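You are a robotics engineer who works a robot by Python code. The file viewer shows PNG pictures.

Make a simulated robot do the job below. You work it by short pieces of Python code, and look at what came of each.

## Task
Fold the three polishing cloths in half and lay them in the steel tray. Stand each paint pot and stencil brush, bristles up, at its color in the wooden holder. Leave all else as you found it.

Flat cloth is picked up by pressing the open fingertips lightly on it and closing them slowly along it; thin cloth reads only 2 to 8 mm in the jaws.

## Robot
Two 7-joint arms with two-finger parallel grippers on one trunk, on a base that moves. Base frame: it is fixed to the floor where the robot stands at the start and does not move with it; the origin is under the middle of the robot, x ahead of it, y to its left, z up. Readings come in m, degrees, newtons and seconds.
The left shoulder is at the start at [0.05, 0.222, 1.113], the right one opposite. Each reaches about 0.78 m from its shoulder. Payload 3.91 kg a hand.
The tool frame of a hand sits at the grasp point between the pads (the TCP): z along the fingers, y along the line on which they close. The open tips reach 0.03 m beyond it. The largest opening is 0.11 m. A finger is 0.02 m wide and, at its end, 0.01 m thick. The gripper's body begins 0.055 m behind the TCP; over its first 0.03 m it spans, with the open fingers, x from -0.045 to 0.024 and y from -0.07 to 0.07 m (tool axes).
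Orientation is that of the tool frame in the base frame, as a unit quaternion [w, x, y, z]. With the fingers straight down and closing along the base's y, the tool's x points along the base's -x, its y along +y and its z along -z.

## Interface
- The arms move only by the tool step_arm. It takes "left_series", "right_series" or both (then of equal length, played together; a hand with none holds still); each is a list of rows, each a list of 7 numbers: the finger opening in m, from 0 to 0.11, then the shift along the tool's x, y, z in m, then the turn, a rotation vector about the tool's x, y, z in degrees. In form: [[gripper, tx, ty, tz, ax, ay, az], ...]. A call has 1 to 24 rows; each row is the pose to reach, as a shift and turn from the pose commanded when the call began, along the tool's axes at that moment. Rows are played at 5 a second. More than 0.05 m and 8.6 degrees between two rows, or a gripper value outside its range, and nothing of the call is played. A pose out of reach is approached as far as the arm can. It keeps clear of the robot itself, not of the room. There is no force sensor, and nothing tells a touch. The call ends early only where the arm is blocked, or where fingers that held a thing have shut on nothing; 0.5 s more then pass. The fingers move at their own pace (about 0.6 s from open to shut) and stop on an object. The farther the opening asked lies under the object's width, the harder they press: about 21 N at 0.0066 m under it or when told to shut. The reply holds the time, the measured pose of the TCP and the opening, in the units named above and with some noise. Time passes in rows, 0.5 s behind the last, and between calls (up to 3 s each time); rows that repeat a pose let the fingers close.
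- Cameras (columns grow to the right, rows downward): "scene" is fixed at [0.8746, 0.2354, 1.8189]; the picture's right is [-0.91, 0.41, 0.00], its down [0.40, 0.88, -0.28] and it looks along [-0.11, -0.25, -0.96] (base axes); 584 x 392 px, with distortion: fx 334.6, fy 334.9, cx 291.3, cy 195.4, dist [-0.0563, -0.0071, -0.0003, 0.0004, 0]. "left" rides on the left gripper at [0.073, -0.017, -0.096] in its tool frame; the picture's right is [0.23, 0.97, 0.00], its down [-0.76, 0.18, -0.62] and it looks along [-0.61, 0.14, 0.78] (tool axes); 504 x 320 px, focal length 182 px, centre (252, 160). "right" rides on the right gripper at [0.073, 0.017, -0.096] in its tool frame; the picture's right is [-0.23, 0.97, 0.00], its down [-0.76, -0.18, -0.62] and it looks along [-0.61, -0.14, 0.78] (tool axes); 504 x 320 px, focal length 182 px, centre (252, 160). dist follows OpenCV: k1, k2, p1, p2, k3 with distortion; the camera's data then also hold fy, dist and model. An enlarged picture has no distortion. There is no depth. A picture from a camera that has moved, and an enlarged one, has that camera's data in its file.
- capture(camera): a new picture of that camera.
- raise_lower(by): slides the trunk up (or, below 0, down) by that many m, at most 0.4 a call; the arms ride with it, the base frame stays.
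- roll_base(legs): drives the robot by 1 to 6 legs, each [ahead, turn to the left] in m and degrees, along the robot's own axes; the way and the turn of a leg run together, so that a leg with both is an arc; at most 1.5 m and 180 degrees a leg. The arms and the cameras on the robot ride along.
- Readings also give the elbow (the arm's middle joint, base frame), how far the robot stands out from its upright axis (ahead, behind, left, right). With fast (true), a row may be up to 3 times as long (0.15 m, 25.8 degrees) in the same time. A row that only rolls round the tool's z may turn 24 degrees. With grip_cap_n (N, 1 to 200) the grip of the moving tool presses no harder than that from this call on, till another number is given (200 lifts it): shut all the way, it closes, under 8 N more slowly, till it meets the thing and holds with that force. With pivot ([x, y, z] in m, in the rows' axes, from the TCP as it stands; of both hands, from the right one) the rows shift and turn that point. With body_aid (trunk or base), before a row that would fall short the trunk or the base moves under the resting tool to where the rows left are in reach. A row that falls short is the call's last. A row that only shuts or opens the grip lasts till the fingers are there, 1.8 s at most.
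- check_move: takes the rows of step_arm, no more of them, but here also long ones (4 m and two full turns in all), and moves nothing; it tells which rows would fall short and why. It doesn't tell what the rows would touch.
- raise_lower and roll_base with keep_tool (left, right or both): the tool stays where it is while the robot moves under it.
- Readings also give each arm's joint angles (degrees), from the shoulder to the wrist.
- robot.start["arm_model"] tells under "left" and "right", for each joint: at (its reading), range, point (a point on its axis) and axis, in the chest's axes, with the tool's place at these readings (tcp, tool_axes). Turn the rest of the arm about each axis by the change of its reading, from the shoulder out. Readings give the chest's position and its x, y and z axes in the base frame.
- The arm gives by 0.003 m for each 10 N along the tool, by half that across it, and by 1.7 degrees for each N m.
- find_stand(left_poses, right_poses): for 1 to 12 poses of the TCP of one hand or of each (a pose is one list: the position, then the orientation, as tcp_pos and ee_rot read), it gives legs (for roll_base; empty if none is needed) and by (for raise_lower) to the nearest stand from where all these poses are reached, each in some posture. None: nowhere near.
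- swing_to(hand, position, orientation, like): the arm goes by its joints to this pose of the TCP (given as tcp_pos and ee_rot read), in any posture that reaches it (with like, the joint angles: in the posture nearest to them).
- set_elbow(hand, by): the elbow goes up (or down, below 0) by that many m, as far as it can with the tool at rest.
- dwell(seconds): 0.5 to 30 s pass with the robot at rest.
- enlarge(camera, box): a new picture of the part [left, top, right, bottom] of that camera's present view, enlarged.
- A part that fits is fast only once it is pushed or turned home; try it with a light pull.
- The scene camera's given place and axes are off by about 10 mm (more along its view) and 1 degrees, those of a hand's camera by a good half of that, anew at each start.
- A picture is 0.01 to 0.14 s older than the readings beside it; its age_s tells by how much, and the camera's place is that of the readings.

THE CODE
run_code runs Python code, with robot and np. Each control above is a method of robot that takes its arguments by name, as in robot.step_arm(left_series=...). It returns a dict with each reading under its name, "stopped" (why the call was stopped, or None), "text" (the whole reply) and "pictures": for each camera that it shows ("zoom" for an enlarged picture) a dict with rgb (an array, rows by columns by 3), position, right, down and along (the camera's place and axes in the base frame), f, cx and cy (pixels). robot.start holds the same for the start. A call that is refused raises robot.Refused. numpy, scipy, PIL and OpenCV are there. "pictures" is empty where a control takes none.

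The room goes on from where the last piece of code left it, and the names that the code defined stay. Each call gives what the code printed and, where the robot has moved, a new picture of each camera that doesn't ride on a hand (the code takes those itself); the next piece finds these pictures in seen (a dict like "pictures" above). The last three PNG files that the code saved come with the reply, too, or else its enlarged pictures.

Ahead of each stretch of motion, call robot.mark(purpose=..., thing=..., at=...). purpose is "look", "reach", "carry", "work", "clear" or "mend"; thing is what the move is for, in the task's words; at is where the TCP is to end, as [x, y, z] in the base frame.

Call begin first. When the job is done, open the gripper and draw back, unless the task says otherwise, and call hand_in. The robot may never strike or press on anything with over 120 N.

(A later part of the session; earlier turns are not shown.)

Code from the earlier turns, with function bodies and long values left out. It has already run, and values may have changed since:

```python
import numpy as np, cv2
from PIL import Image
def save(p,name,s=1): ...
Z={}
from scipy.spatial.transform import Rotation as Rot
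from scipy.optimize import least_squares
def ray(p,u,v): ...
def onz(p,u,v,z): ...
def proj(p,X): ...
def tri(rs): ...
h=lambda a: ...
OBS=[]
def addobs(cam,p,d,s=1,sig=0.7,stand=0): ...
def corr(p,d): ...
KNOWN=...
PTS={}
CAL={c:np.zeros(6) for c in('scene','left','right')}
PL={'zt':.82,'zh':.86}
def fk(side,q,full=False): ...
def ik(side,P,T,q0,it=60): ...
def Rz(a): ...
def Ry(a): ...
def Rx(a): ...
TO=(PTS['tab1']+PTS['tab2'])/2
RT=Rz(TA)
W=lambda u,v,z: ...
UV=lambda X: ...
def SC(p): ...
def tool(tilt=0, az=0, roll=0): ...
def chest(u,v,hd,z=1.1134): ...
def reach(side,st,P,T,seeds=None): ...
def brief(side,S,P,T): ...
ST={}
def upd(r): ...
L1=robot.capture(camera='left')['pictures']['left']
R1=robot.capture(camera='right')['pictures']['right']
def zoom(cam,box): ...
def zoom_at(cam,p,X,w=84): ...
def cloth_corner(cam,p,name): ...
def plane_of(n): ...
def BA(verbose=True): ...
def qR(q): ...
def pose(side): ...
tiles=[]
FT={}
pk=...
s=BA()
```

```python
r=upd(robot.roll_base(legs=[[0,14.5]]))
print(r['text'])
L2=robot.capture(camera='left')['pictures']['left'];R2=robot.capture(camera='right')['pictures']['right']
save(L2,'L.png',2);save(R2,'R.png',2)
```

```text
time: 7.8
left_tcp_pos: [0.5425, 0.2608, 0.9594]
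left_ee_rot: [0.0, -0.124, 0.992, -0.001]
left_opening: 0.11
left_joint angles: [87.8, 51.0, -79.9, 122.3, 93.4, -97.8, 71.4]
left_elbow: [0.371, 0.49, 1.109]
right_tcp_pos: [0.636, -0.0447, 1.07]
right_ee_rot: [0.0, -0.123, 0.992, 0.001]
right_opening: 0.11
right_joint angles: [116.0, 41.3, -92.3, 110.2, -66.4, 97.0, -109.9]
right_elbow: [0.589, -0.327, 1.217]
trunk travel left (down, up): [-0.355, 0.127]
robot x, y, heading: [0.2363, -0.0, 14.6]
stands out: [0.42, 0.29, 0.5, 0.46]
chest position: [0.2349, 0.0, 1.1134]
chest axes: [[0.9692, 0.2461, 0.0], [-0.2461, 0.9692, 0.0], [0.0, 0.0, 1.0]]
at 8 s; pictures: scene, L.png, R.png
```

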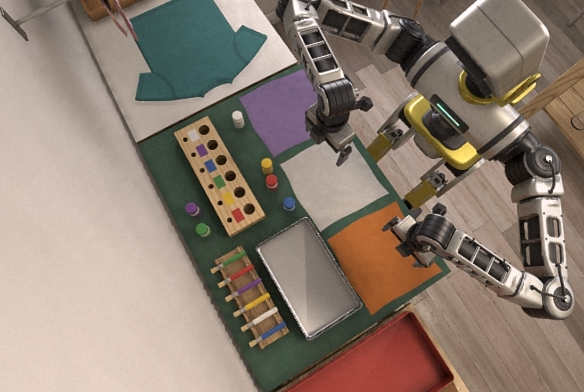

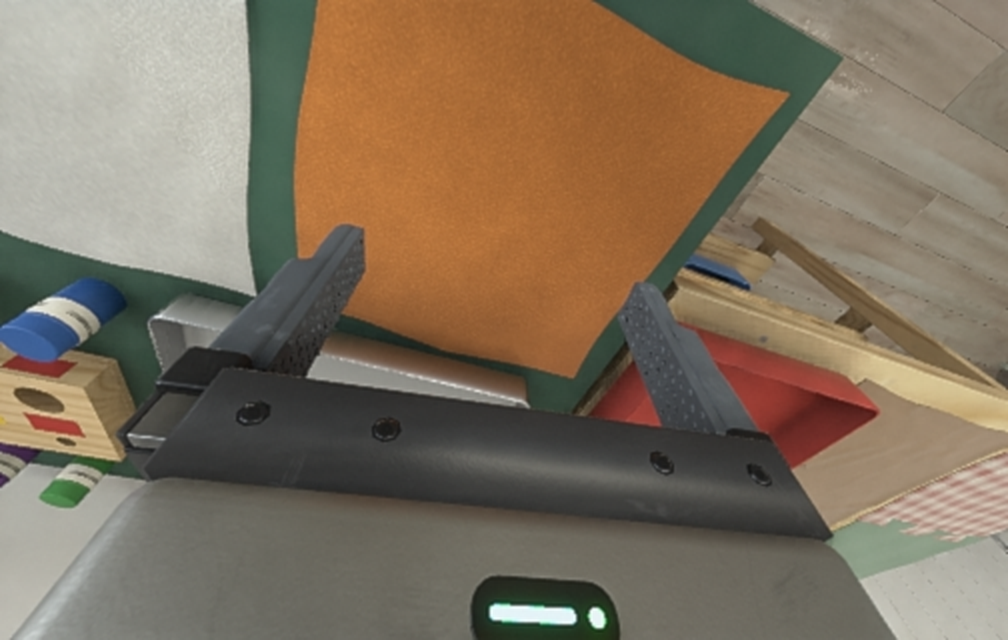

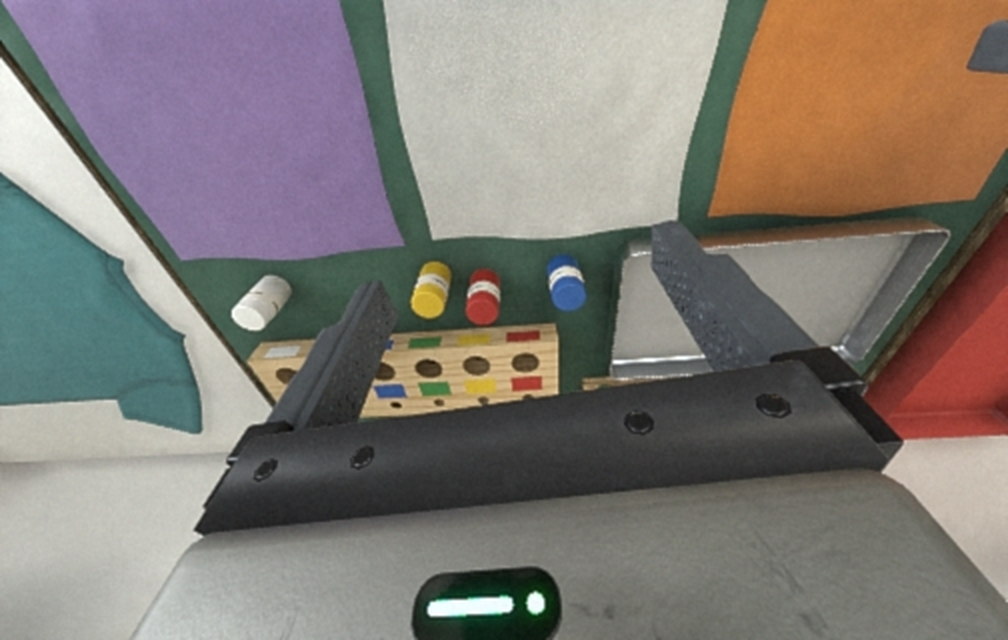

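```python
for cam,p,names in (('left',L2,['on+','of+']),('right',R2,['pf-','pf+','wf-','of-','of+'])):
    for n in names:
        try: z,res,uv=cloth_corner(cam,p,n);print(cam,n,res,res-uv)
        except Exception as e: print(n,e);continue
        if np.linalg.norm(res-uv)<12: addobs(cam,z,{n:res},1,sig=1.0,stand=2)
Z['h1']=zoom('right',[180,122,310,210]);save(Z['h1'],'za.png',2)
Z['h2']=zoom('left',[0,135,110,260]);save(Z['h2'],'zb.png',2)
Z['h3']=zoom('right',[295,100,485,200]);save(Z['h3'],'zc.png',2)
```

```text
left on+ [251.6461 161.7981] [-0.1367  2.1735]
left of+ [249.3198 160.9475] [-0.6315  0.973 ]
right pf- [248.569 157.569] [-1.2846 -2.1478]
right pf+ [248.8126 161.0829] [-0.72    0.6682]
right wf- [252.7274 161.4622] [-1.3034  0.2136]
right of- [251.7197 161.6254] [-1.2269  1.0957]
right of+ [404.4781 162.545 ] [-2.5906  2.7967]
at 8 s; pictures: za.png, zb.png, zc.png
```

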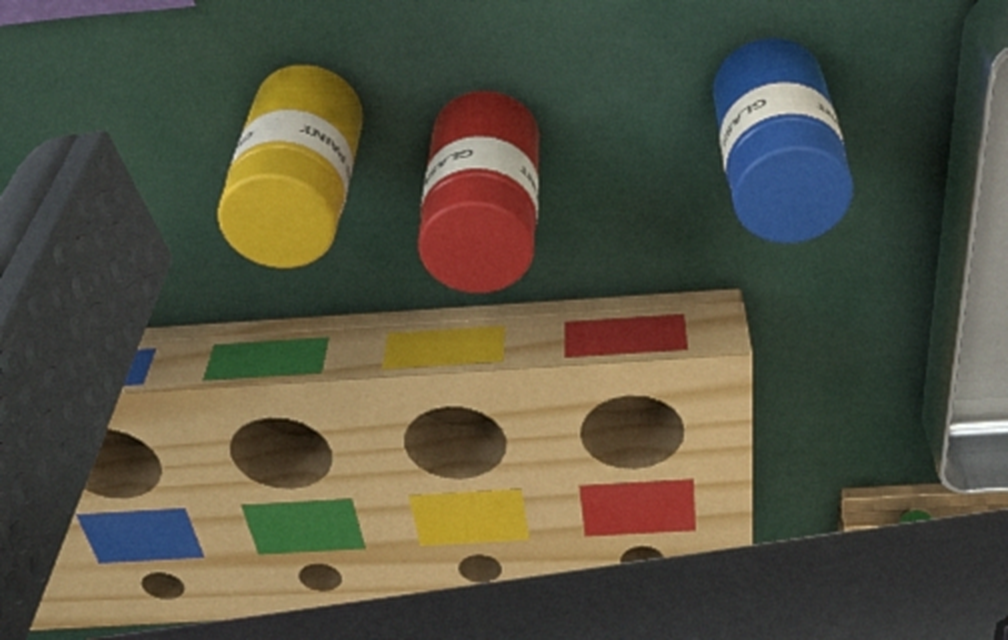

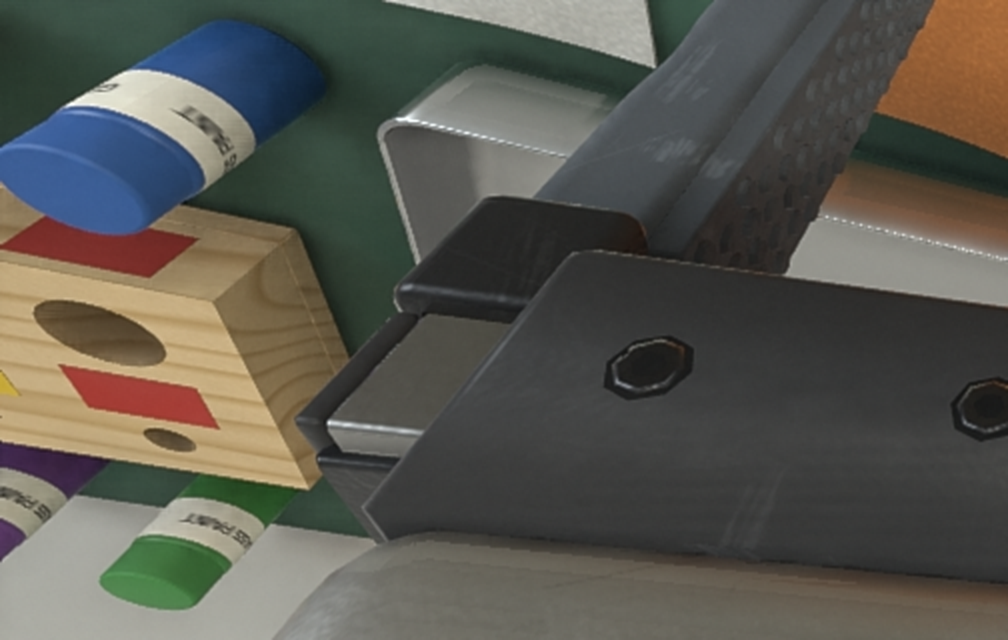

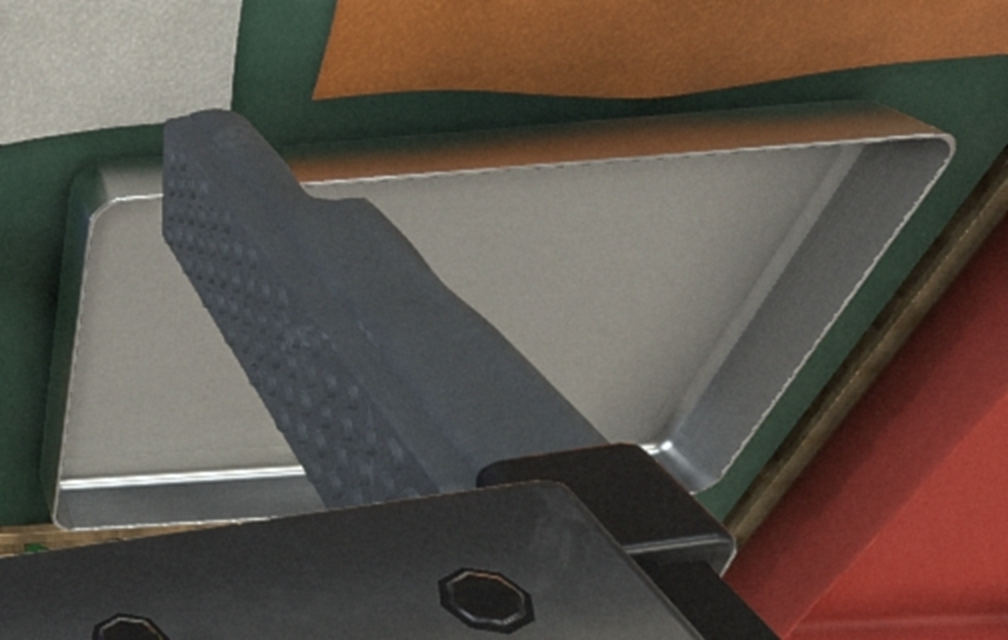

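```python
Z['h4']=zoom('scene',[245,210,375,345]);save(Z['h4'],'za.png',2)
Z['h5']=zoom('left',[60,130,300,220]);save(Z['h5'],'zb.png',2)
```

```text
at 8 s; pictures: za.png, zb.png
```

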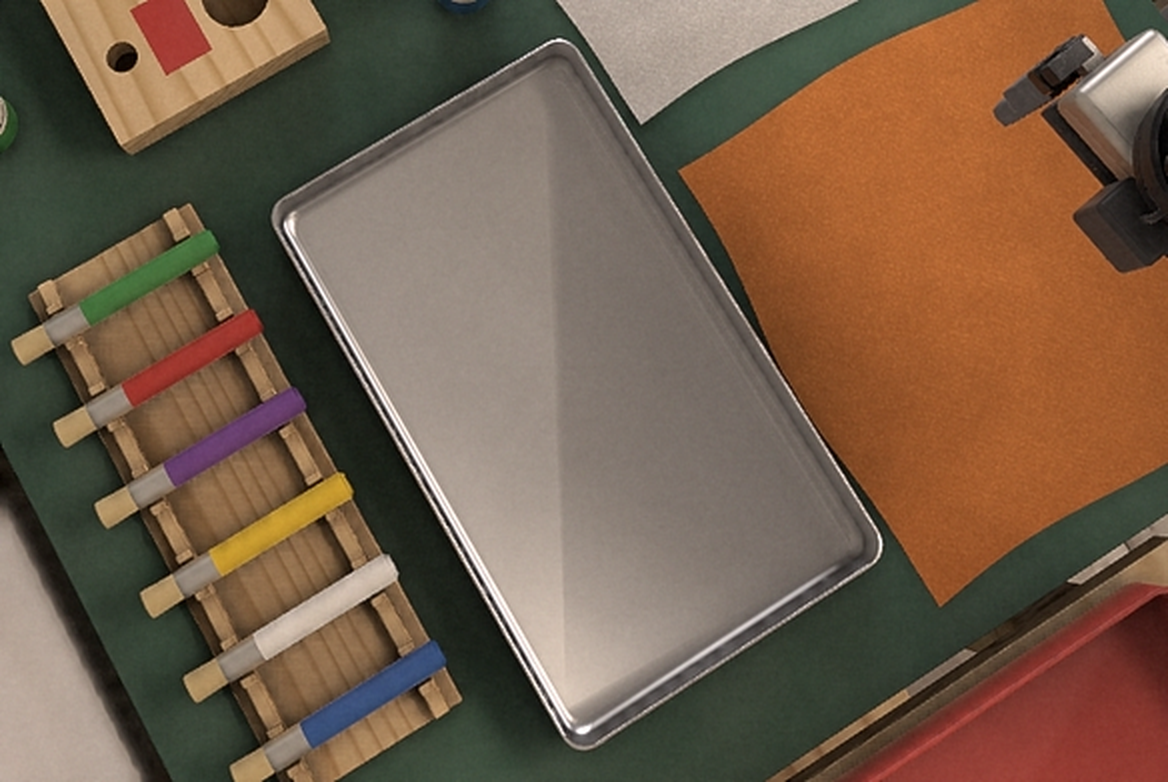

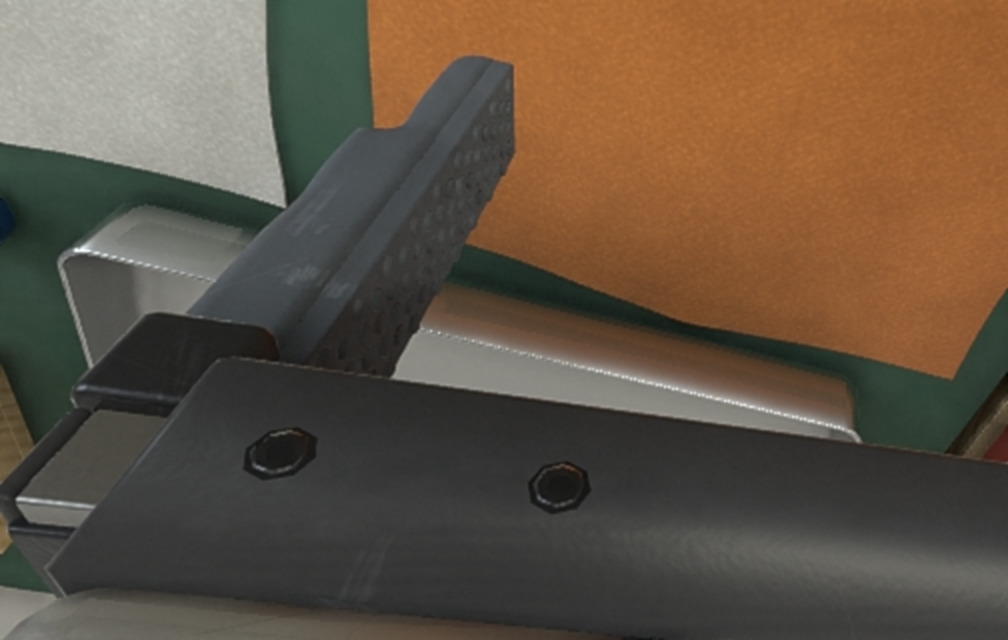

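```python
addobs('right',Z['h1'],dict(Hg=(281,453),Hy=(455,442),Hr=(632,432),Bb=(162,586),Bg=(320,577),By=(480,568),Ty=(277,221),Tr=(477,247),Tb=(792,194)),2,sig=0.8)
addobs('left',Z['h2'],dict(Hr=(100,332),Br=(170,440),Tg=(148,587),Tb=(73,188),Pc1=(215,303),Pc2=(305,489)),2,sig=1)
addobs('right',Z['h1'],dict(Pc1=(750,353)),2,sig=1)
addobs('scene',Z['db'],dict(Pc1=(811,457),Pc2=(494,640)),2,sig=1)
s=BA()
def RC(p): return corr(p,CAL['right'])
def LC(p): return corr(p,CAL['left'])
for z in (.845,.85,.855):
    print(z)
    print(' scene near',[UV(onz(SC(Z['h4']),*h(a),z))[:2] for a in ((600,83),(850,487))],'far',[UV(onz(SC(Z['h4']),*h(a),z))[:2] for a in ((290,262),(540,697))])
    print(' right near',[UV(onz(RC(Z['h3']),*h(a),z))[:2] for a in ((350,181),(850,139))],'far',[UV(onz(RC(Z['h3']),*h(a),z))[:2] for a in ((100,529),(280,519))])
    print(' ends scene',[UV(onz(SC(Z['h4']),*h(a),z))[:2] for a in ((420,112),(740,659))],'right',[UV(onz(RC(Z['h3']),*h(a),z))[:2] for a in ((72,370),(840,308))])
# top view of cloths from the first scene zooms
def topview(p,cam,u0,u1,v0,v1,z,res=0.001):
    us=np.arange(u1,u0,-res);vs=np.arange(v1,v0,-res);U,V=np.meshgrid(us,vs,indexing='ij')
    X=TO+np.stack([U.ravel(),V.ravel(),np.full(U.size,z)],1)@RT.T
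    uv=proj(corr(p,CAL[cam]),X).astype(np.float32)
    return cv2.remap(p['rgb'].astype(np.uint8),uv[:,0].reshape(U.shape),uv[:,1].reshape(U.shape),cv2.INTER_LINEAR),us,vs
CL={}
for nm,key,vc in (('o','cc',.276),('w','cb',-.005),('p','ca',-.286)):
    im,us,vs=topview(Z[key],'scene',0.0,.292,vc-.14,vc+.14,.82)
    col=np.median(im[120:170,120:160].reshape(-1,3),0);bg=np.array([50,75,60.])
    t=((im-bg)@(col-bg))/((col-bg)@(col-bg));m=cv2.morphologyEx((t>.5).astype(np.uint8),cv2.MORPH_OPEN,np.ones((3,3)))
    n,lab=cv2.connectedComponents(m);m=lab==lab[146,140]
    for dv in (.11,.09,0,-.09,-.11):
        j=np.argmin(abs(vs-vc-dv));k=np.nonzero(m[:,j])[0];print(nm,dv,'u',us[k.max()].round(3),us[k.min()].round(3),'mid',((us[k.max()]+us[k.min()])/2).round(4))
    k=np.nonzero(m[142])[0];print(nm,'v at mid',vs[k.max()].round(3),vs[k.min()].round(3),[UV(PTS[nm+s])[:2] for s in('n-','n+','f-','f+')])
```

```text
cost 34.35486003536405 149 {'zt': np.float64(0.8171705045619408), 'zh': np.float64(0.8543411453895949), 'zp': np.float64(0.877266868687173), 'zc': np.float64(0.8202566943574148)} [0.0006 0.0007 0.0006 0.001 ]
{'scene': array([ 0.0077,  0.0015, -0.0023, -0.0035,  0.0126, -0.0066]), 'left': array([ 0.0001, -0.0016, -0.0069, -0.0007,  0.0012,  0.0109]), 'right': array([-0.0034, -0.0009, -0.0068, -0.0018, -0.0032, -0.007 ])} [0.0031 0.0022 0.0015 0.0022 0.0031 0.0012 0.0003 0.0004 0.0005 0.0019 0.0012 0.0011 0.0003 0.0004 0.0005 0.002  0.0014 0.0009]
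0.845
 scene near [array([0.2908, 0.0878]), array([0.292 , 0.3217])] far [array([0.474 , 0.0853]), array([0.4727, 0.325 ])]
 right near [array([0.2981, 0.1535]), array([0.2976, 0.3266])] far [array([0.4815, 0.0831]), array([0.4821, 0.1694])]
 ends scene [array([0.3788, 0.053 ]), array([0.3816, 0.36  ])] right [array([0.379 , 0.0598]), array([0.3751, 0.3659])]
0.85
 scene near [array([0.2916, 0.0884]), array([0.2928, 0.3211])] far [array([0.4739, 0.086 ]), array([0.4726, 0.3244])]
 right near [array([0.2952, 0.1505]), array([0.2948, 0.3209])] far [array([0.4758, 0.0812]), array([0.4764, 0.1661])]
 ends scene [array([0.3792, 0.0538]), array([0.382 , 0.3593])] right [array([0.3749, 0.0583]), array([0.371 , 0.3597])]
0.855
 scene near [array([0.2925, 0.0891]), array([0.2936, 0.3206])] far [array([0.4738, 0.0866]), array([0.4725, 0.3238])]
 right near [array([0.2923, 0.1475]), array([0.2919, 0.3153])] far [array([0.4701, 0.0793]), array([0.4707, 0.1629])]
 ends scene [array([0.3796, 0.0546]), array([0.3824, 0.3585])] right [array([0.3708, 0.0567]), array([0.367 , 0.3534])]
o 0.11 u 0.032 0.281 mid 0.1565
o 0.09 u 0.035 0.281 mid 0.158
o 0 u 0.033 0.289 mid 0.161
o -0.09 u 0.029 0.276 mid 0.1525
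o -0.11 u 0.026 0.275 mid 0.1505
o v at mid 0.143 0.397 [array([0.0236, 0.1535]), array([0.0289, 0.4037]), array([0.2759, 0.1456]), array([0.2815, 0.3955])]
w 0.11 u 0.031 0.279 mid 0.155
w 0.09 u 0.034 0.28 mid 0.157
w 0 u 0.031 0.285 mid 0.158
w -0.09 u 0.027 0.274 mid 0.1505
w -0.11 u 0.024 0.274 mid 0.149
w v at mid -0.137 0.116 [array([ 0.0218, -0.1266]), array([0.0276, 0.123 ]), array([ 0.2746, -0.1345]), array([0.2799, 0.1153])]
p 0.11 u 0.03 0.278 mid 0.154
p 0.09 u 0.032 0.278 mid 0.155
p 0 u 0.03 0.283 mid 0.1565
p -0.09 u 0.026 0.273 mid 0.1495
p -0.11 u 0.023 0.272 mid 0.1475
p v at mid -0.417 -0.164 [array([ 0.0208, -0.4061]), array([ 0.0258, -0.1575]), array([ 0.2732, -0.4146]), array([ 0.2785, -0.1649])]
at 8 s; pictures: none, as the robot has not moved
```

```python
from scipy.spatial.transform import Slerp
CMD={};GR={'left':.11,'right':.11}
def sync():
    for s in('left','right'): CMD[s]=pose(s)
def ang(A,B): return np.degrees(np.linalg.norm(Rot.from_matrix(A.T@B).as_rotvec()))
def plan(wps,win=2.0):
    sides=[s for s in('left','right') if any(s in w for w in wps)]
    K={s:[(CMD[s][0],CMD[s][1],GR[s])] for s in sides};ts=[0]
    for w in wps:
        d=w.get('n',0.01)
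        for s in sides:
            a=K[s][-1];b=w.get(s,a);b=tuple(a[i] if b[i] is None else b[i] for i in range(3));K[s].append(b)
            d=max(d,np.linalg.norm(b[0]-a[0])/w.get('v',.04),ang(a[1],b[1])/w.get('w',8.0),abs(b[2]-a[2])/w.get('g',.03))
        ts.append(ts[-1]+d)
    ts=np.array(ts);N=int(np.ceil(ts[-1]+win-1e-6));N=max(N,1);sc=(ts[-1]+win)/N;out={}
    for s in sides:
        Ps=np.array([k[0] for k in K[s]]);sl=Slerp(ts,Rot.from_matrix([k[1] for k in K[s]]));gs=[k[2] for k in K[s]];rows=[]
        for i in range(1,N+1):
            t=np.clip(i*sc-np.linspace(0,win,15),0,ts[-1])
            rows.append((np.array([np.interp(t,ts,Ps[:,j]).mean() for j in range(3)]),sl(t).mean().as_matrix(),float(np.interp(t,ts,gs).mean())))
        rows[-1]=K[s][-1];out[s]=rows
    return out
def rel(base,rows):
    P,T=base
    return [[float(np.clip(g,0,.11))]+[float(x) for x in T.T@(p-P)]+[float(x) for x in np.degrees(Rot.from_matrix(T.T@t).as_rotvec())] for p,t,g in rows]
def report():
    for s in('left','right'):
        P,T=pose(s);print(s,'uvz',UV(P),'err',(RT.T@(P-CMD[s][0])*1000).round(1),'ang %.2f'%ang(T,CMD[s][1]),'open',ST[s+'_opening'],ST[s+'_joint angles'])
    print('chest',ST['chest position'],'t',ST['time'])
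def check(pl):
    N=len(next(iter(pl.values())));idx=np.unique(np.linspace(0,N-1,min(N,24)).round().astype(int))
    r=robot.check_move(**{s+'_series':rel(CMD[s],[pl[s][i] for i in idx]) for s in pl});print(N,'rows:',r['text']);return r
def play(pl,**kw):
    N=len(next(iter(pl.values())));n=int(np.ceil(N/24));cuts=np.linspace(0,N,n+1).round().astype(int)
    for a,b in zip(cuts[:-1],cuts[1:]):
        r=upd(robot.step_arm(**{s+'_series':rel(CMD[s],pl[s][a:b]) for s in pl},**kw))
        for s in pl: CMD[s]=pl[s][b-1][:2];GR[s]=pl[s][b-1][2]
        if r.get('stopped'):
            print(r['text']);report();sync();return False
    report();return True
def go(wps,win=2.0,**kw): return play(plan(wps,win),**kw)
def mark(purpose,thing,P): robot.mark(purpose=purpose,thing=thing,at=[round(float(x),4) for x in P])
def cams(names=('left','right')):
    o={}
    for n in names: o[n]=robot.capture(camera=n)['pictures'][n];save(o[n],n[0].upper()+'.png',2)
    return o
sync()
ZT=PL['zt'];T0=tool(0,0,90)
gl,gr=(.1565,.365),(.152,.175)
pl=plan([dict(left=(W(*gl,.92),tool(0,0,75),.055),right=(W(gr[0],gr[1]-.01,.93),tool(0,0,75),.055)),
         dict(left=(W(*gl,ZT+.045),T0,.05),right=(W(*gr,ZT+.045),T0,.05),v=.025)])
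check(pl)
```

```text
16 rows: every row is in reach
at 8 s; pictures: scene
```

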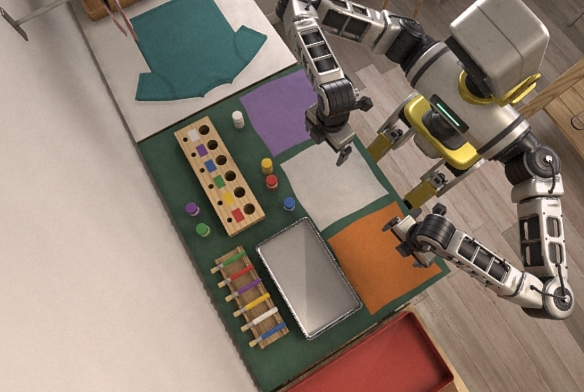

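```python
mark('reach','orange polishing cloth',W(*gl,ZT+.03))
play(pl)
c=cams()
```

```text
left uvz [0.156  0.3655 0.8623] err [-0.5  0.5  0.1] ang 0.21 open 0.05 [77.1, 63.1, -86.4, 113.3, 81.7, -84.9, -47.3]
right uvz [0.1517 0.1758 0.862 ] err [-0.3  0.8 -0.2] ang 0.33 open 0.0516 [101.5, -4.3, -113.5, 89.2, -77.0, 66.6, 5.8]
chest [0.2349, 0.0001, 1.1126] t 11.2
at 11 s; pictures: scene, L.png, R.png
```

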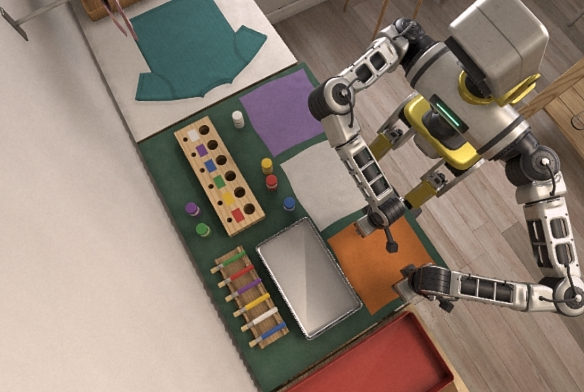

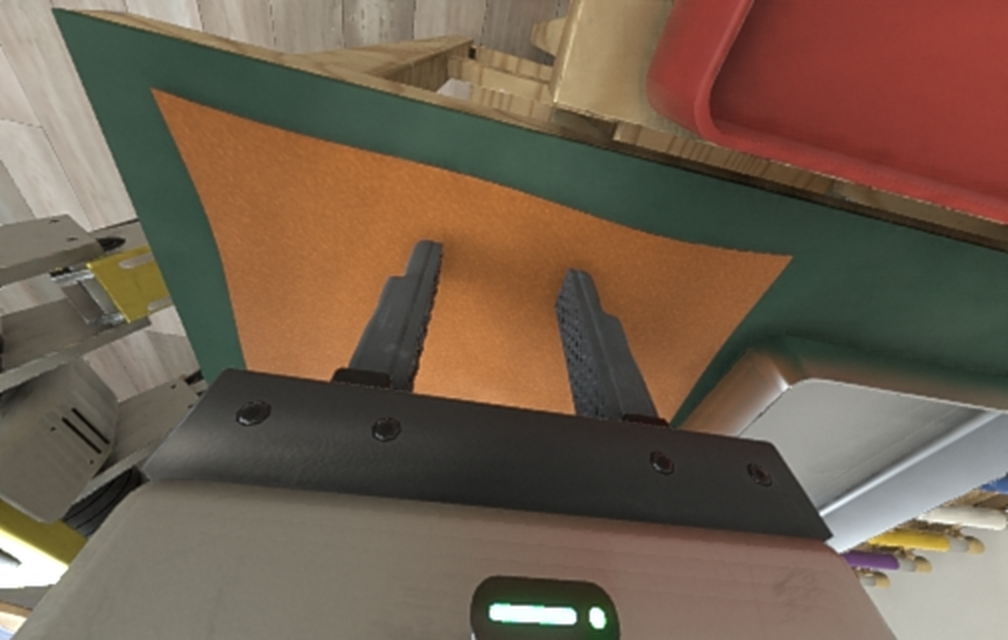

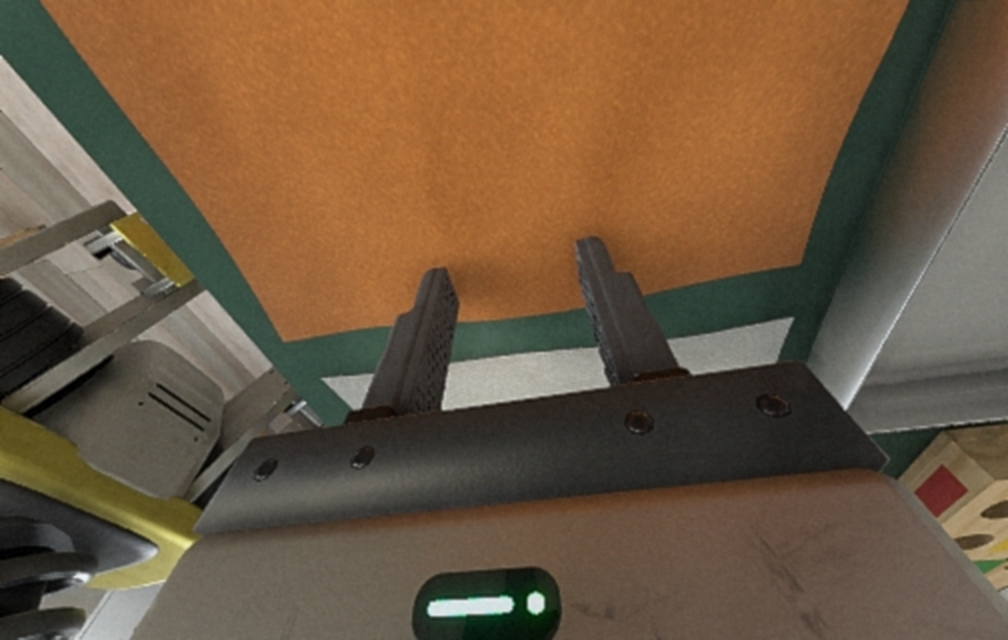

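```python
for cam,names in (('left',['on+','of+']),('right',['on-','of-','wn+','wf+'])):
    for n in names:
        try: z,res,uv=cloth_corner(cam,c[cam],n);print(cam,n,res,res-uv)
        except Exception as e: print(n,e);continue
        if np.linalg.norm(res-uv)<15: addobs(cam,z,{n:res},1,sig=2.0,stand=2)
s=BA()
for n in ('on+','of+','on-','of-'): print(n,UV(PTS[n]))
```

```text
numpy/_core/fromnumeric.py:3860: RuntimeWarning: Mean of empty slice.
  return _methods._mean(a, axis=axis, dtype=dtype,
numpy/_core/_methods.py:136: RuntimeWarning: invalid value encountered in divide
  ret = um.true_divide(
on+ index 339 is out of bounds for axis 0 with size 320
left of+ [241.6194 159.6963] [-8.9716  0.9789]
right on- [245.133  159.6802] [-6.4292 -0.6318]
right of- [246.3032 163.4379] [-8.6197  2.3485]
right wn+ [243.0762 157.1172] [-6.0343 -3.0293]
right wf+ [244.4518 164.714 ] [-8.3009  4.3836]
cost 38.75931913487251 159 {'zt': np.float64(0.8174315202707315), 'zh': np.float64(0.8543164551489345), 'zp': np.float64(0.8774160952589695), 'zc': np.float64(0.8204946032653091)} [0.0004 0.0006 0.0005 0.0009]
{'scene': array([ 0.0072,  0.0019, -0.0017, -0.0031,  0.0137, -0.0076]), 'left': array([ 0.0002, -0.0014, -0.0072,  0.0014,  0.0015,  0.0103]), 'right': array([-0.0033, -0.0006, -0.0069, -0.0001, -0.0027, -0.0081])} [0.0029 0.0022 0.0012 0.0022 0.0028 0.001  0.0003 0.0003 0.0004 0.0015 0.001  0.001  0.0003 0.0004 0.0004 0.0016 0.0011 0.0008]
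on+ [0.0282 0.4037 0.8203]
of+ [0.2805 0.3954 0.8205]
on- [0.0229 0.1538 0.8204]
of- [0.275  0.1458 0.8204]
at 11 s; pictures: 069_zoom.png, 070_zoom.png, 071_zoom.png
```

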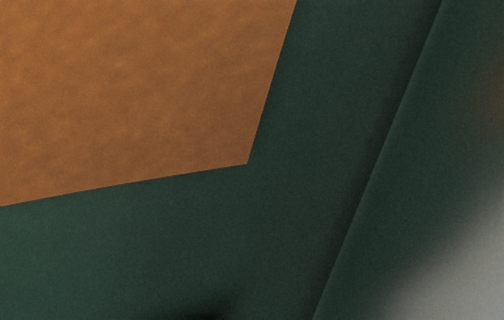

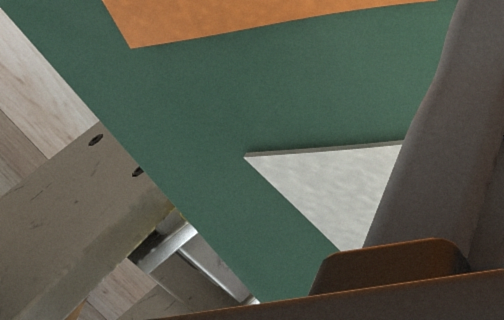

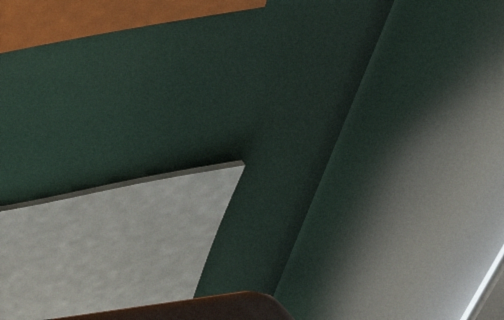

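```python
ZP=0.8478
go([dict(left=(W(*gl,ZP),T0,.05),right=(W(*gr,ZP),T0,.05),v=.006)],win=1)
```

```text
left uvz [0.1562 0.3652 0.8514] err [-0.3  0.2  3.6] ang 0.17 open 0.05 [75.8, 62.7, -87.0, 112.6, 80.3, -83.5, -47.2]
right uvz [0.1511 0.1748 0.8516] err [-0.9 -0.2  3.8] ang 0.28 open 0.05 [100.3, -4.6, -114.5, 88.8, -78.0, 65.7, 5.8]
chest [0.2341, -0.0006, 1.1129] t 12.4
at 12 s; pictures: scene
```

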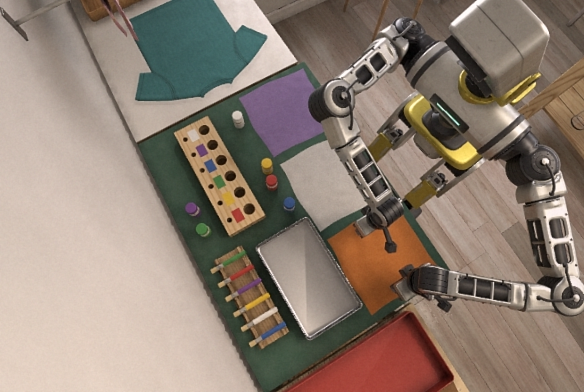

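```python
mark('work','orange polishing cloth',W(*gl,ZP))
ZP=0.849
go([dict(left=(W(*gl,ZP),T0,.04),right=(W(*gr,ZP),T0,.04),g=.005),dict(left=(None,None,0),right=(None,None,0),g=.005),dict(n=1)],win=0.01)
c=cams()
```

```text
STOPPED stopped in row 2 (right hand): the held thing left the tool; the commanded pose is now the measured one
time: 14.0
left_tcp_pos: [0.5533, 0.3588, 0.8516]
left_ee_rot: [0.0, 0.665, 0.747, 0.001]
left_opening: 0.0397
left_joint angles: [75.9, 62.7, -87.0, 112.9, 80.2, -83.8, -47.0]
left_elbow: [0.311, 0.512, 1.076]
right_tcp_pos: [0.5701, 0.1699, 0.8518]
right_ee_rot: [0.0, 0.664, 0.748, -0.001]
right_opening: 0.0416
right_joint angles: [100.4, -4.5, -114.3, 89.0, -78.0, 65.6, 6.1]
right_elbow: [0.611, -0.091, 1.158]
left joints allow a turn about the tool's z of: [120.0, -220.0]
right joints allow a turn about the tool's z of: [180.0, -180.0]
trunk travel left (down, up): [-0.355, 0.128]
robot x, y, heading: [0.2363, -0.0, 14.7]
stands out: [0.46, 0.29, 0.54, 0.29]
chest position: [0.2347, -0.0002, 1.1125]
chest axes: [[0.9692, 0.2464, 0.0004], [-0.2464, 0.9692, 0.0001], [-0.0003, -0.0002, 1.0]]
stopped in row 2 (right hand): the held thing left the tool; the commanded pose is now the measured one
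left uvz [0.1562 0.3649 0.8516] err [-0.3 -0.1  2.6] ang 0.17 open 0.0397 [75.9, 62.7, -87.0, 112.9, 80.2, -83.8, -47.0]
right uvz [0.1506 0.1753 0.8518] err [-1.4  0.3  2.8] ang 0.12 open 0.0416 [100.4, -4.5, -114.3, 89.0, -78.0, 65.6, 6.1]
chest [0.2347, -0.0002, 1.1125] t 14.0
at 14 s; pictures: scene, L.png, R.png
```

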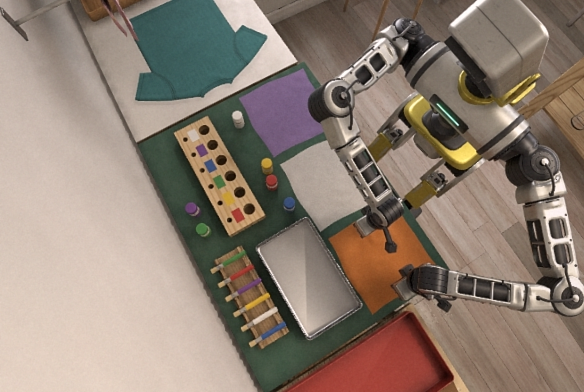

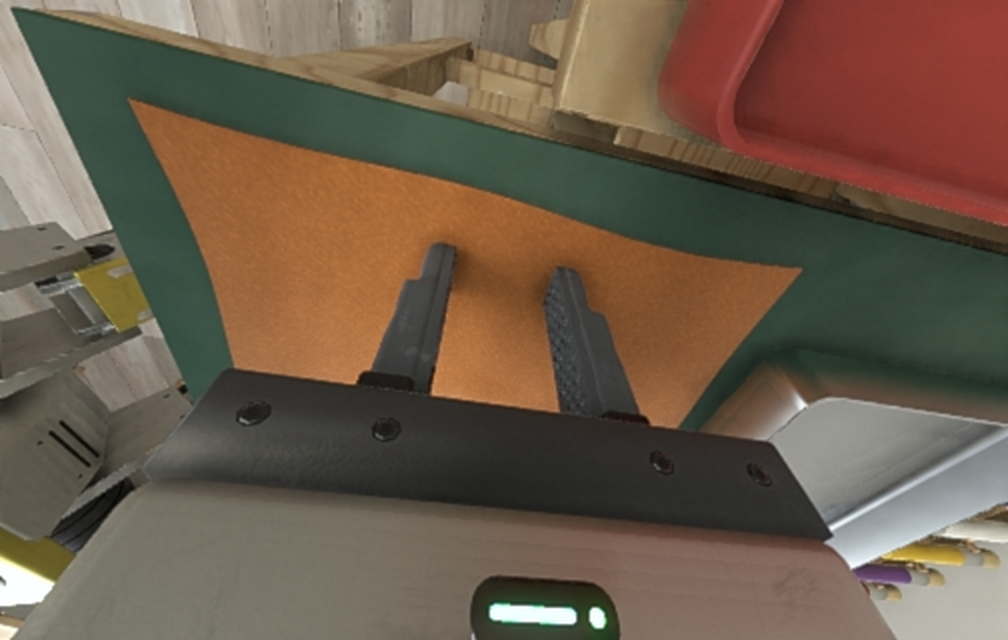

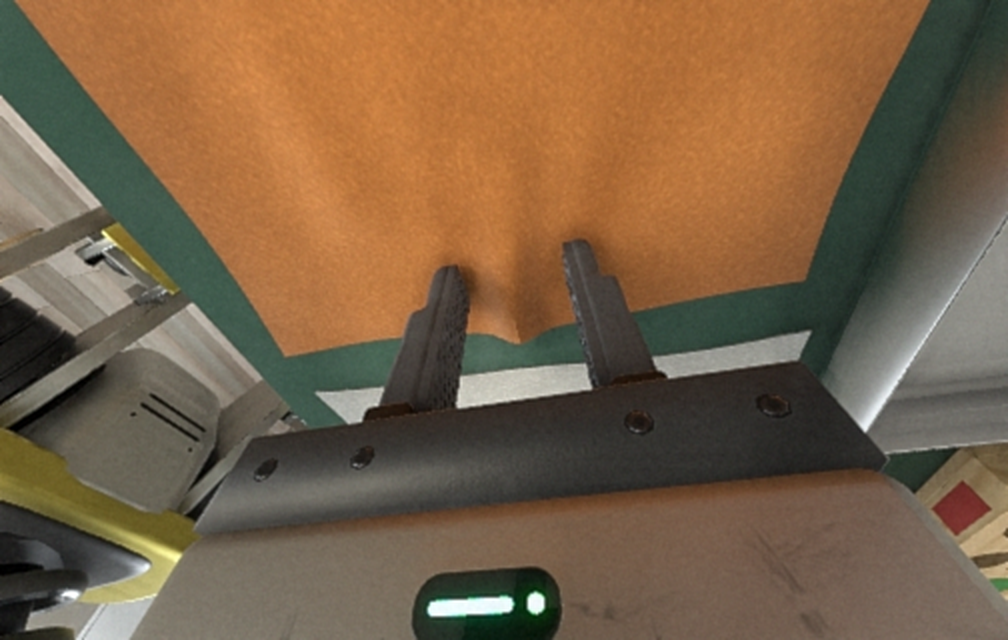

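```python
save(zoom('left',[180,70,330,190]),'za.png',2);save(zoom('right',[190,100,330,200]),'zb.png',2)
for cam,names in (('left',['of+']),('right',['on-','of-'])):
    for n in names:
        z,res,uv=cloth_corner(cam,c[cam],n);print(n,UV(onz(corr(z,CAL[cam]),*res,.8205)),UV(PTS[n]))
print(UV(onz(LC(c['left']),*h((128,97)),.8205)),UV(PTS['on+']))
```

```text
of+ [0.2785 0.3947 0.8205] [0.2805 0.3954 0.8205]
on- [0.027  0.1516 0.8205] [0.0229 0.1538 0.8204]
of- [0.27   0.1446 0.8205] [0.275  0.1458 0.8204]
[0.0297 0.4028 0.8205] [0.0282 0.4037 0.8203]
at 14 s; pictures: za.png, zb.png
```

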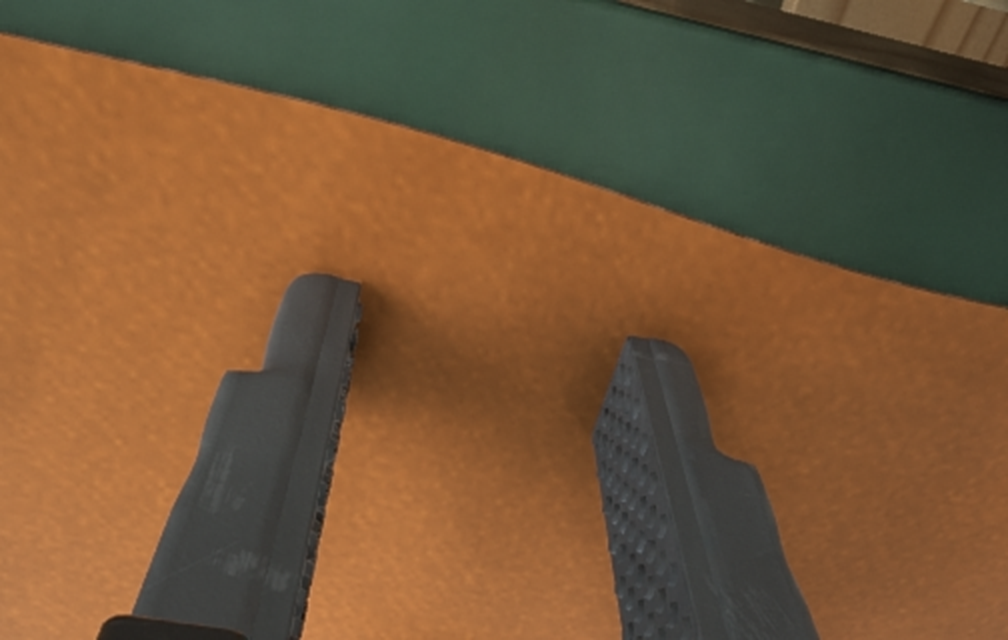

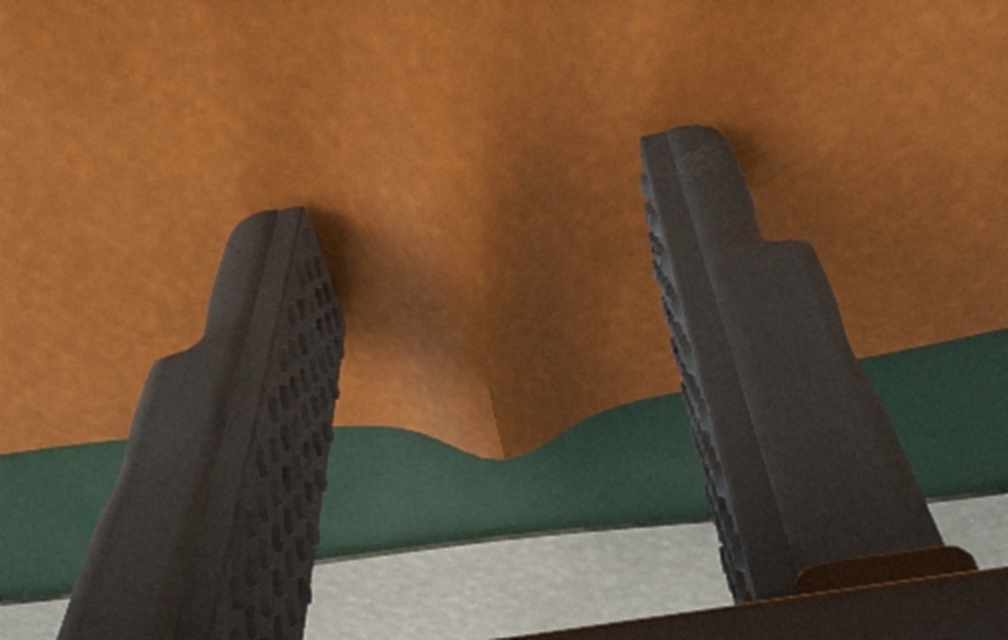

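```python
GR['left']=.04;GR['right']=.04
ZP=0.848
go([dict(left=(W(*gl,ZP),T0,.04),right=(W(*gr,ZP),T0,.036),n=1),dict(left=(None,None,.028),right=(None,None,.02),g=.004)],win=0.01)
c=cams()
```

```text
left uvz [0.1561 0.3644 0.8514] err [-0.4 -0.6  3.4] ang 0.49 open 0.0277 [75.7, 62.4, -86.9, 112.9, 79.8, -83.9, -46.8]
right uvz [0.1516 0.1751 0.8516] err [-0.4  0.1  3.6] ang 0.38 open 0.0196 [100.2, -4.3, -114.4, 89.0, -78.2, 65.2, 6.0]
chest [0.2339, -0.0006, 1.1127] t 16.1
at 16 s; pictures: scene, L.png, R.png
```

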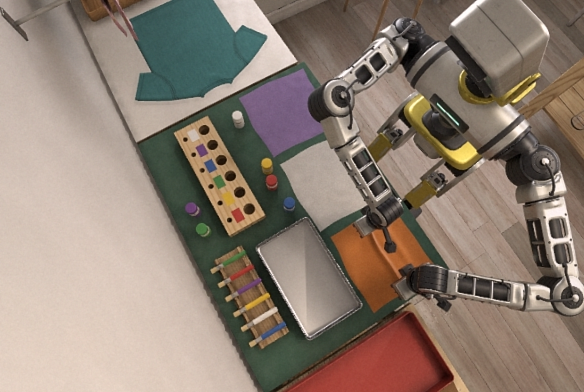

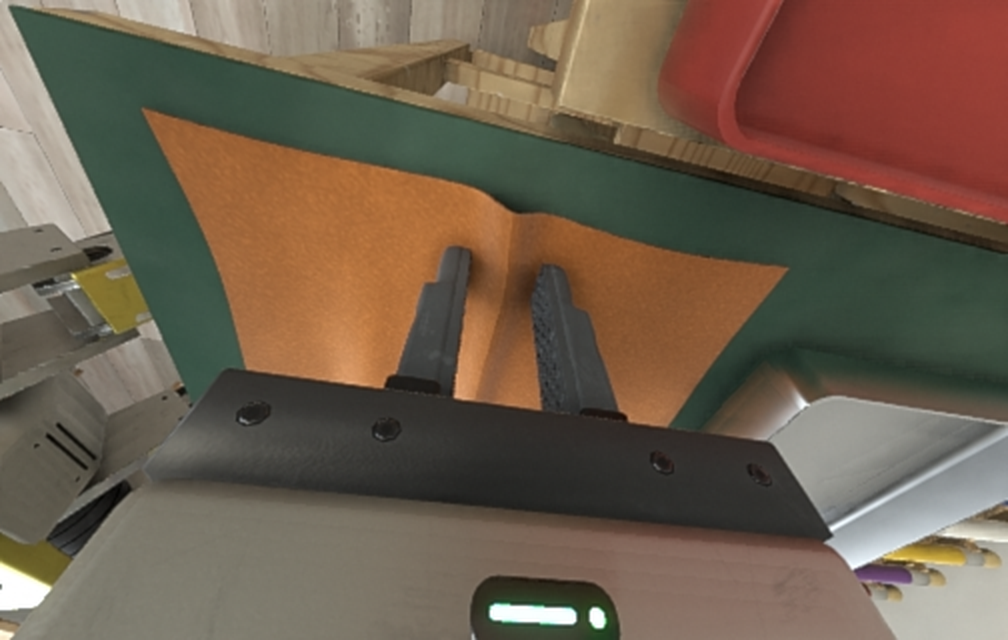

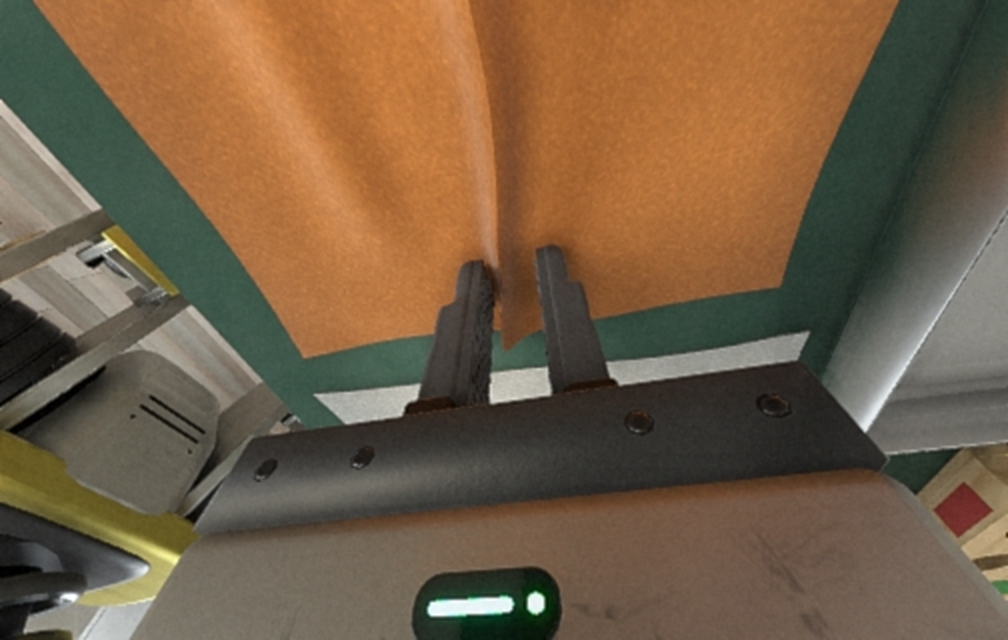

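```python
def rows_g(gls,grs):
    return {'left':[(CMD['left'][0],CMD['left'][1],g) for g in gls],'right':[(CMD['right'][0],CMD['right'][1],g) for g in grs]}
play(rows_g([.022,.017,.012,.006,0,0],[.02,.016,.012,.006,0,0]))
c=cams()
```

```text
left uvz [0.1564 0.3643 0.8514] err [-0.1 -0.7  3.4] ang 0.43 open 0.0023 [75.6, 62.6, -86.8, 112.8, 79.9, -83.6, -46.8]
right uvz [0.1513 0.1751 0.8516] err [-0.7  0.1  3.6] ang 0.38 open 0.0024 [100.2, -4.2, -114.3, 89.0, -78.2, 65.2, 6.1]
chest [0.2339, -0.0006, 1.1127] t 17.6
at 18 s; pictures: scene, L.png, R.png
```

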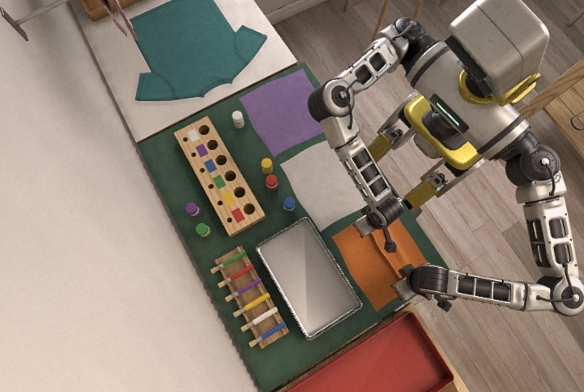

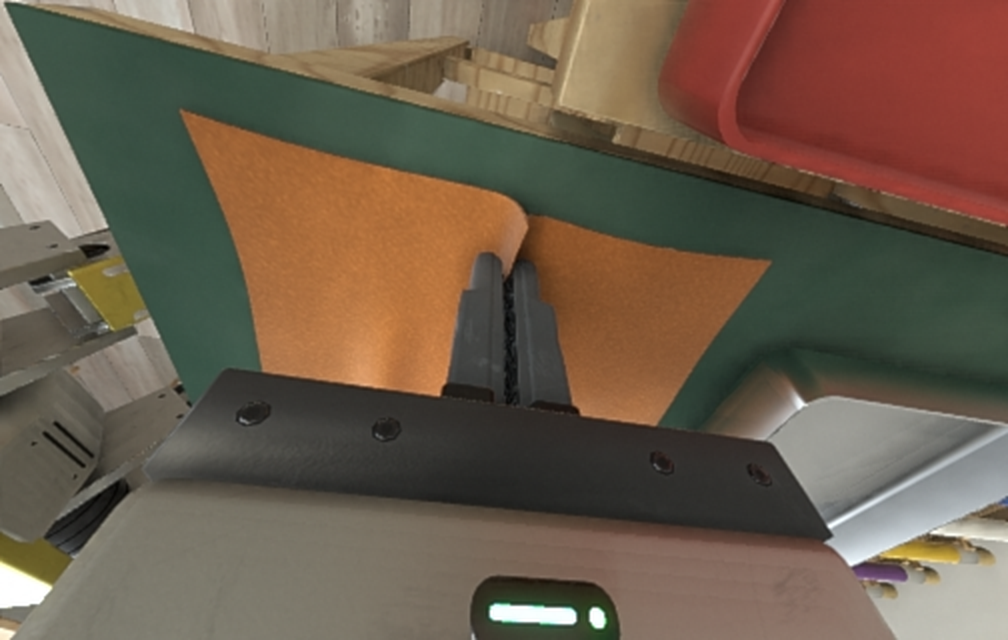

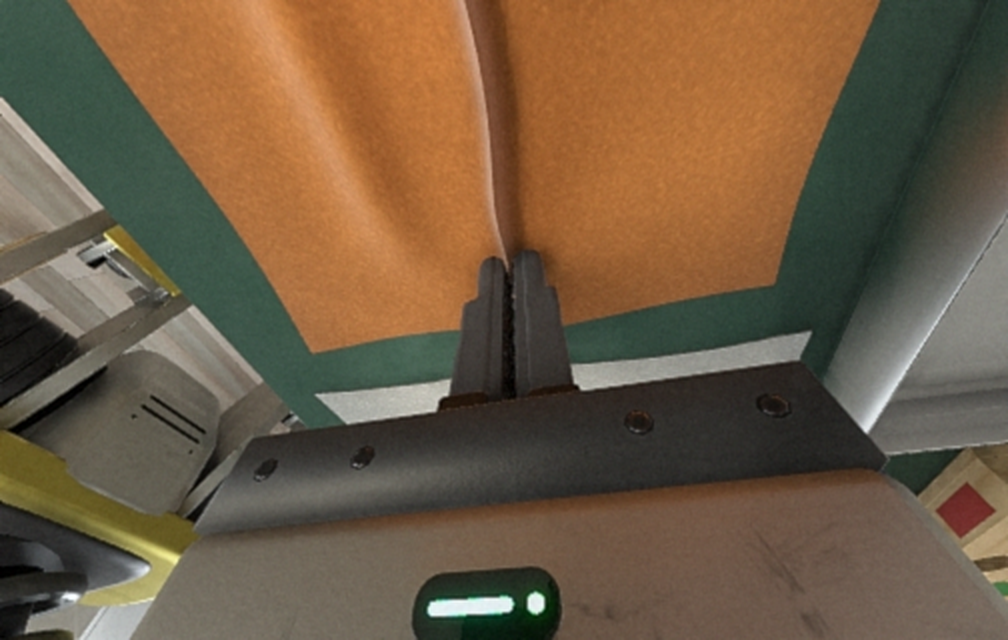

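```python
def tipw(u,v,z,T): return W(u,v,z)-0.03*T[:,2]
def both(u,vc,z,tilt,g=None,hw=.095,du=0,**k):
    T=tool(tilt,0,90);return dict(left=(tipw(u+du,vc+hw,z,T),T,g),right=(tipw(u-du,vc-hw,z,T),T,g),**k)
VT=.204
pl=plan([both(.154,.27,.93,0,du=.002,v=.025),both(.21,.255,.985,8,v=.03),both(.425,VT,.985,28,v=.03)],win=3)
check(pl)
mark('carry','orange polishing cloth',pl['left'][-1][0])
play(pl)
c=cams()
```

```text
18 rows: every row is in reach
left uvz [0.4114 0.2983 1.0109] err [ 0.5 -0.7 -0.6] ang 0.34 open 0.0023 [92.6, 28.1, -80.8, 67.4, 73.2, -76.9, -57.9]
right uvz [0.412  0.1089 1.0106] err [ 1.1 -0.1 -0.9] ang 0.15 open 0.0024 [109.8, 2.6, -112.8, 59.1, -87.0, 68.9, -25.5]
chest [0.2349, -0.0, 1.1117] t 21.6
at 22 s; pictures: scene, L.png, R.png
```

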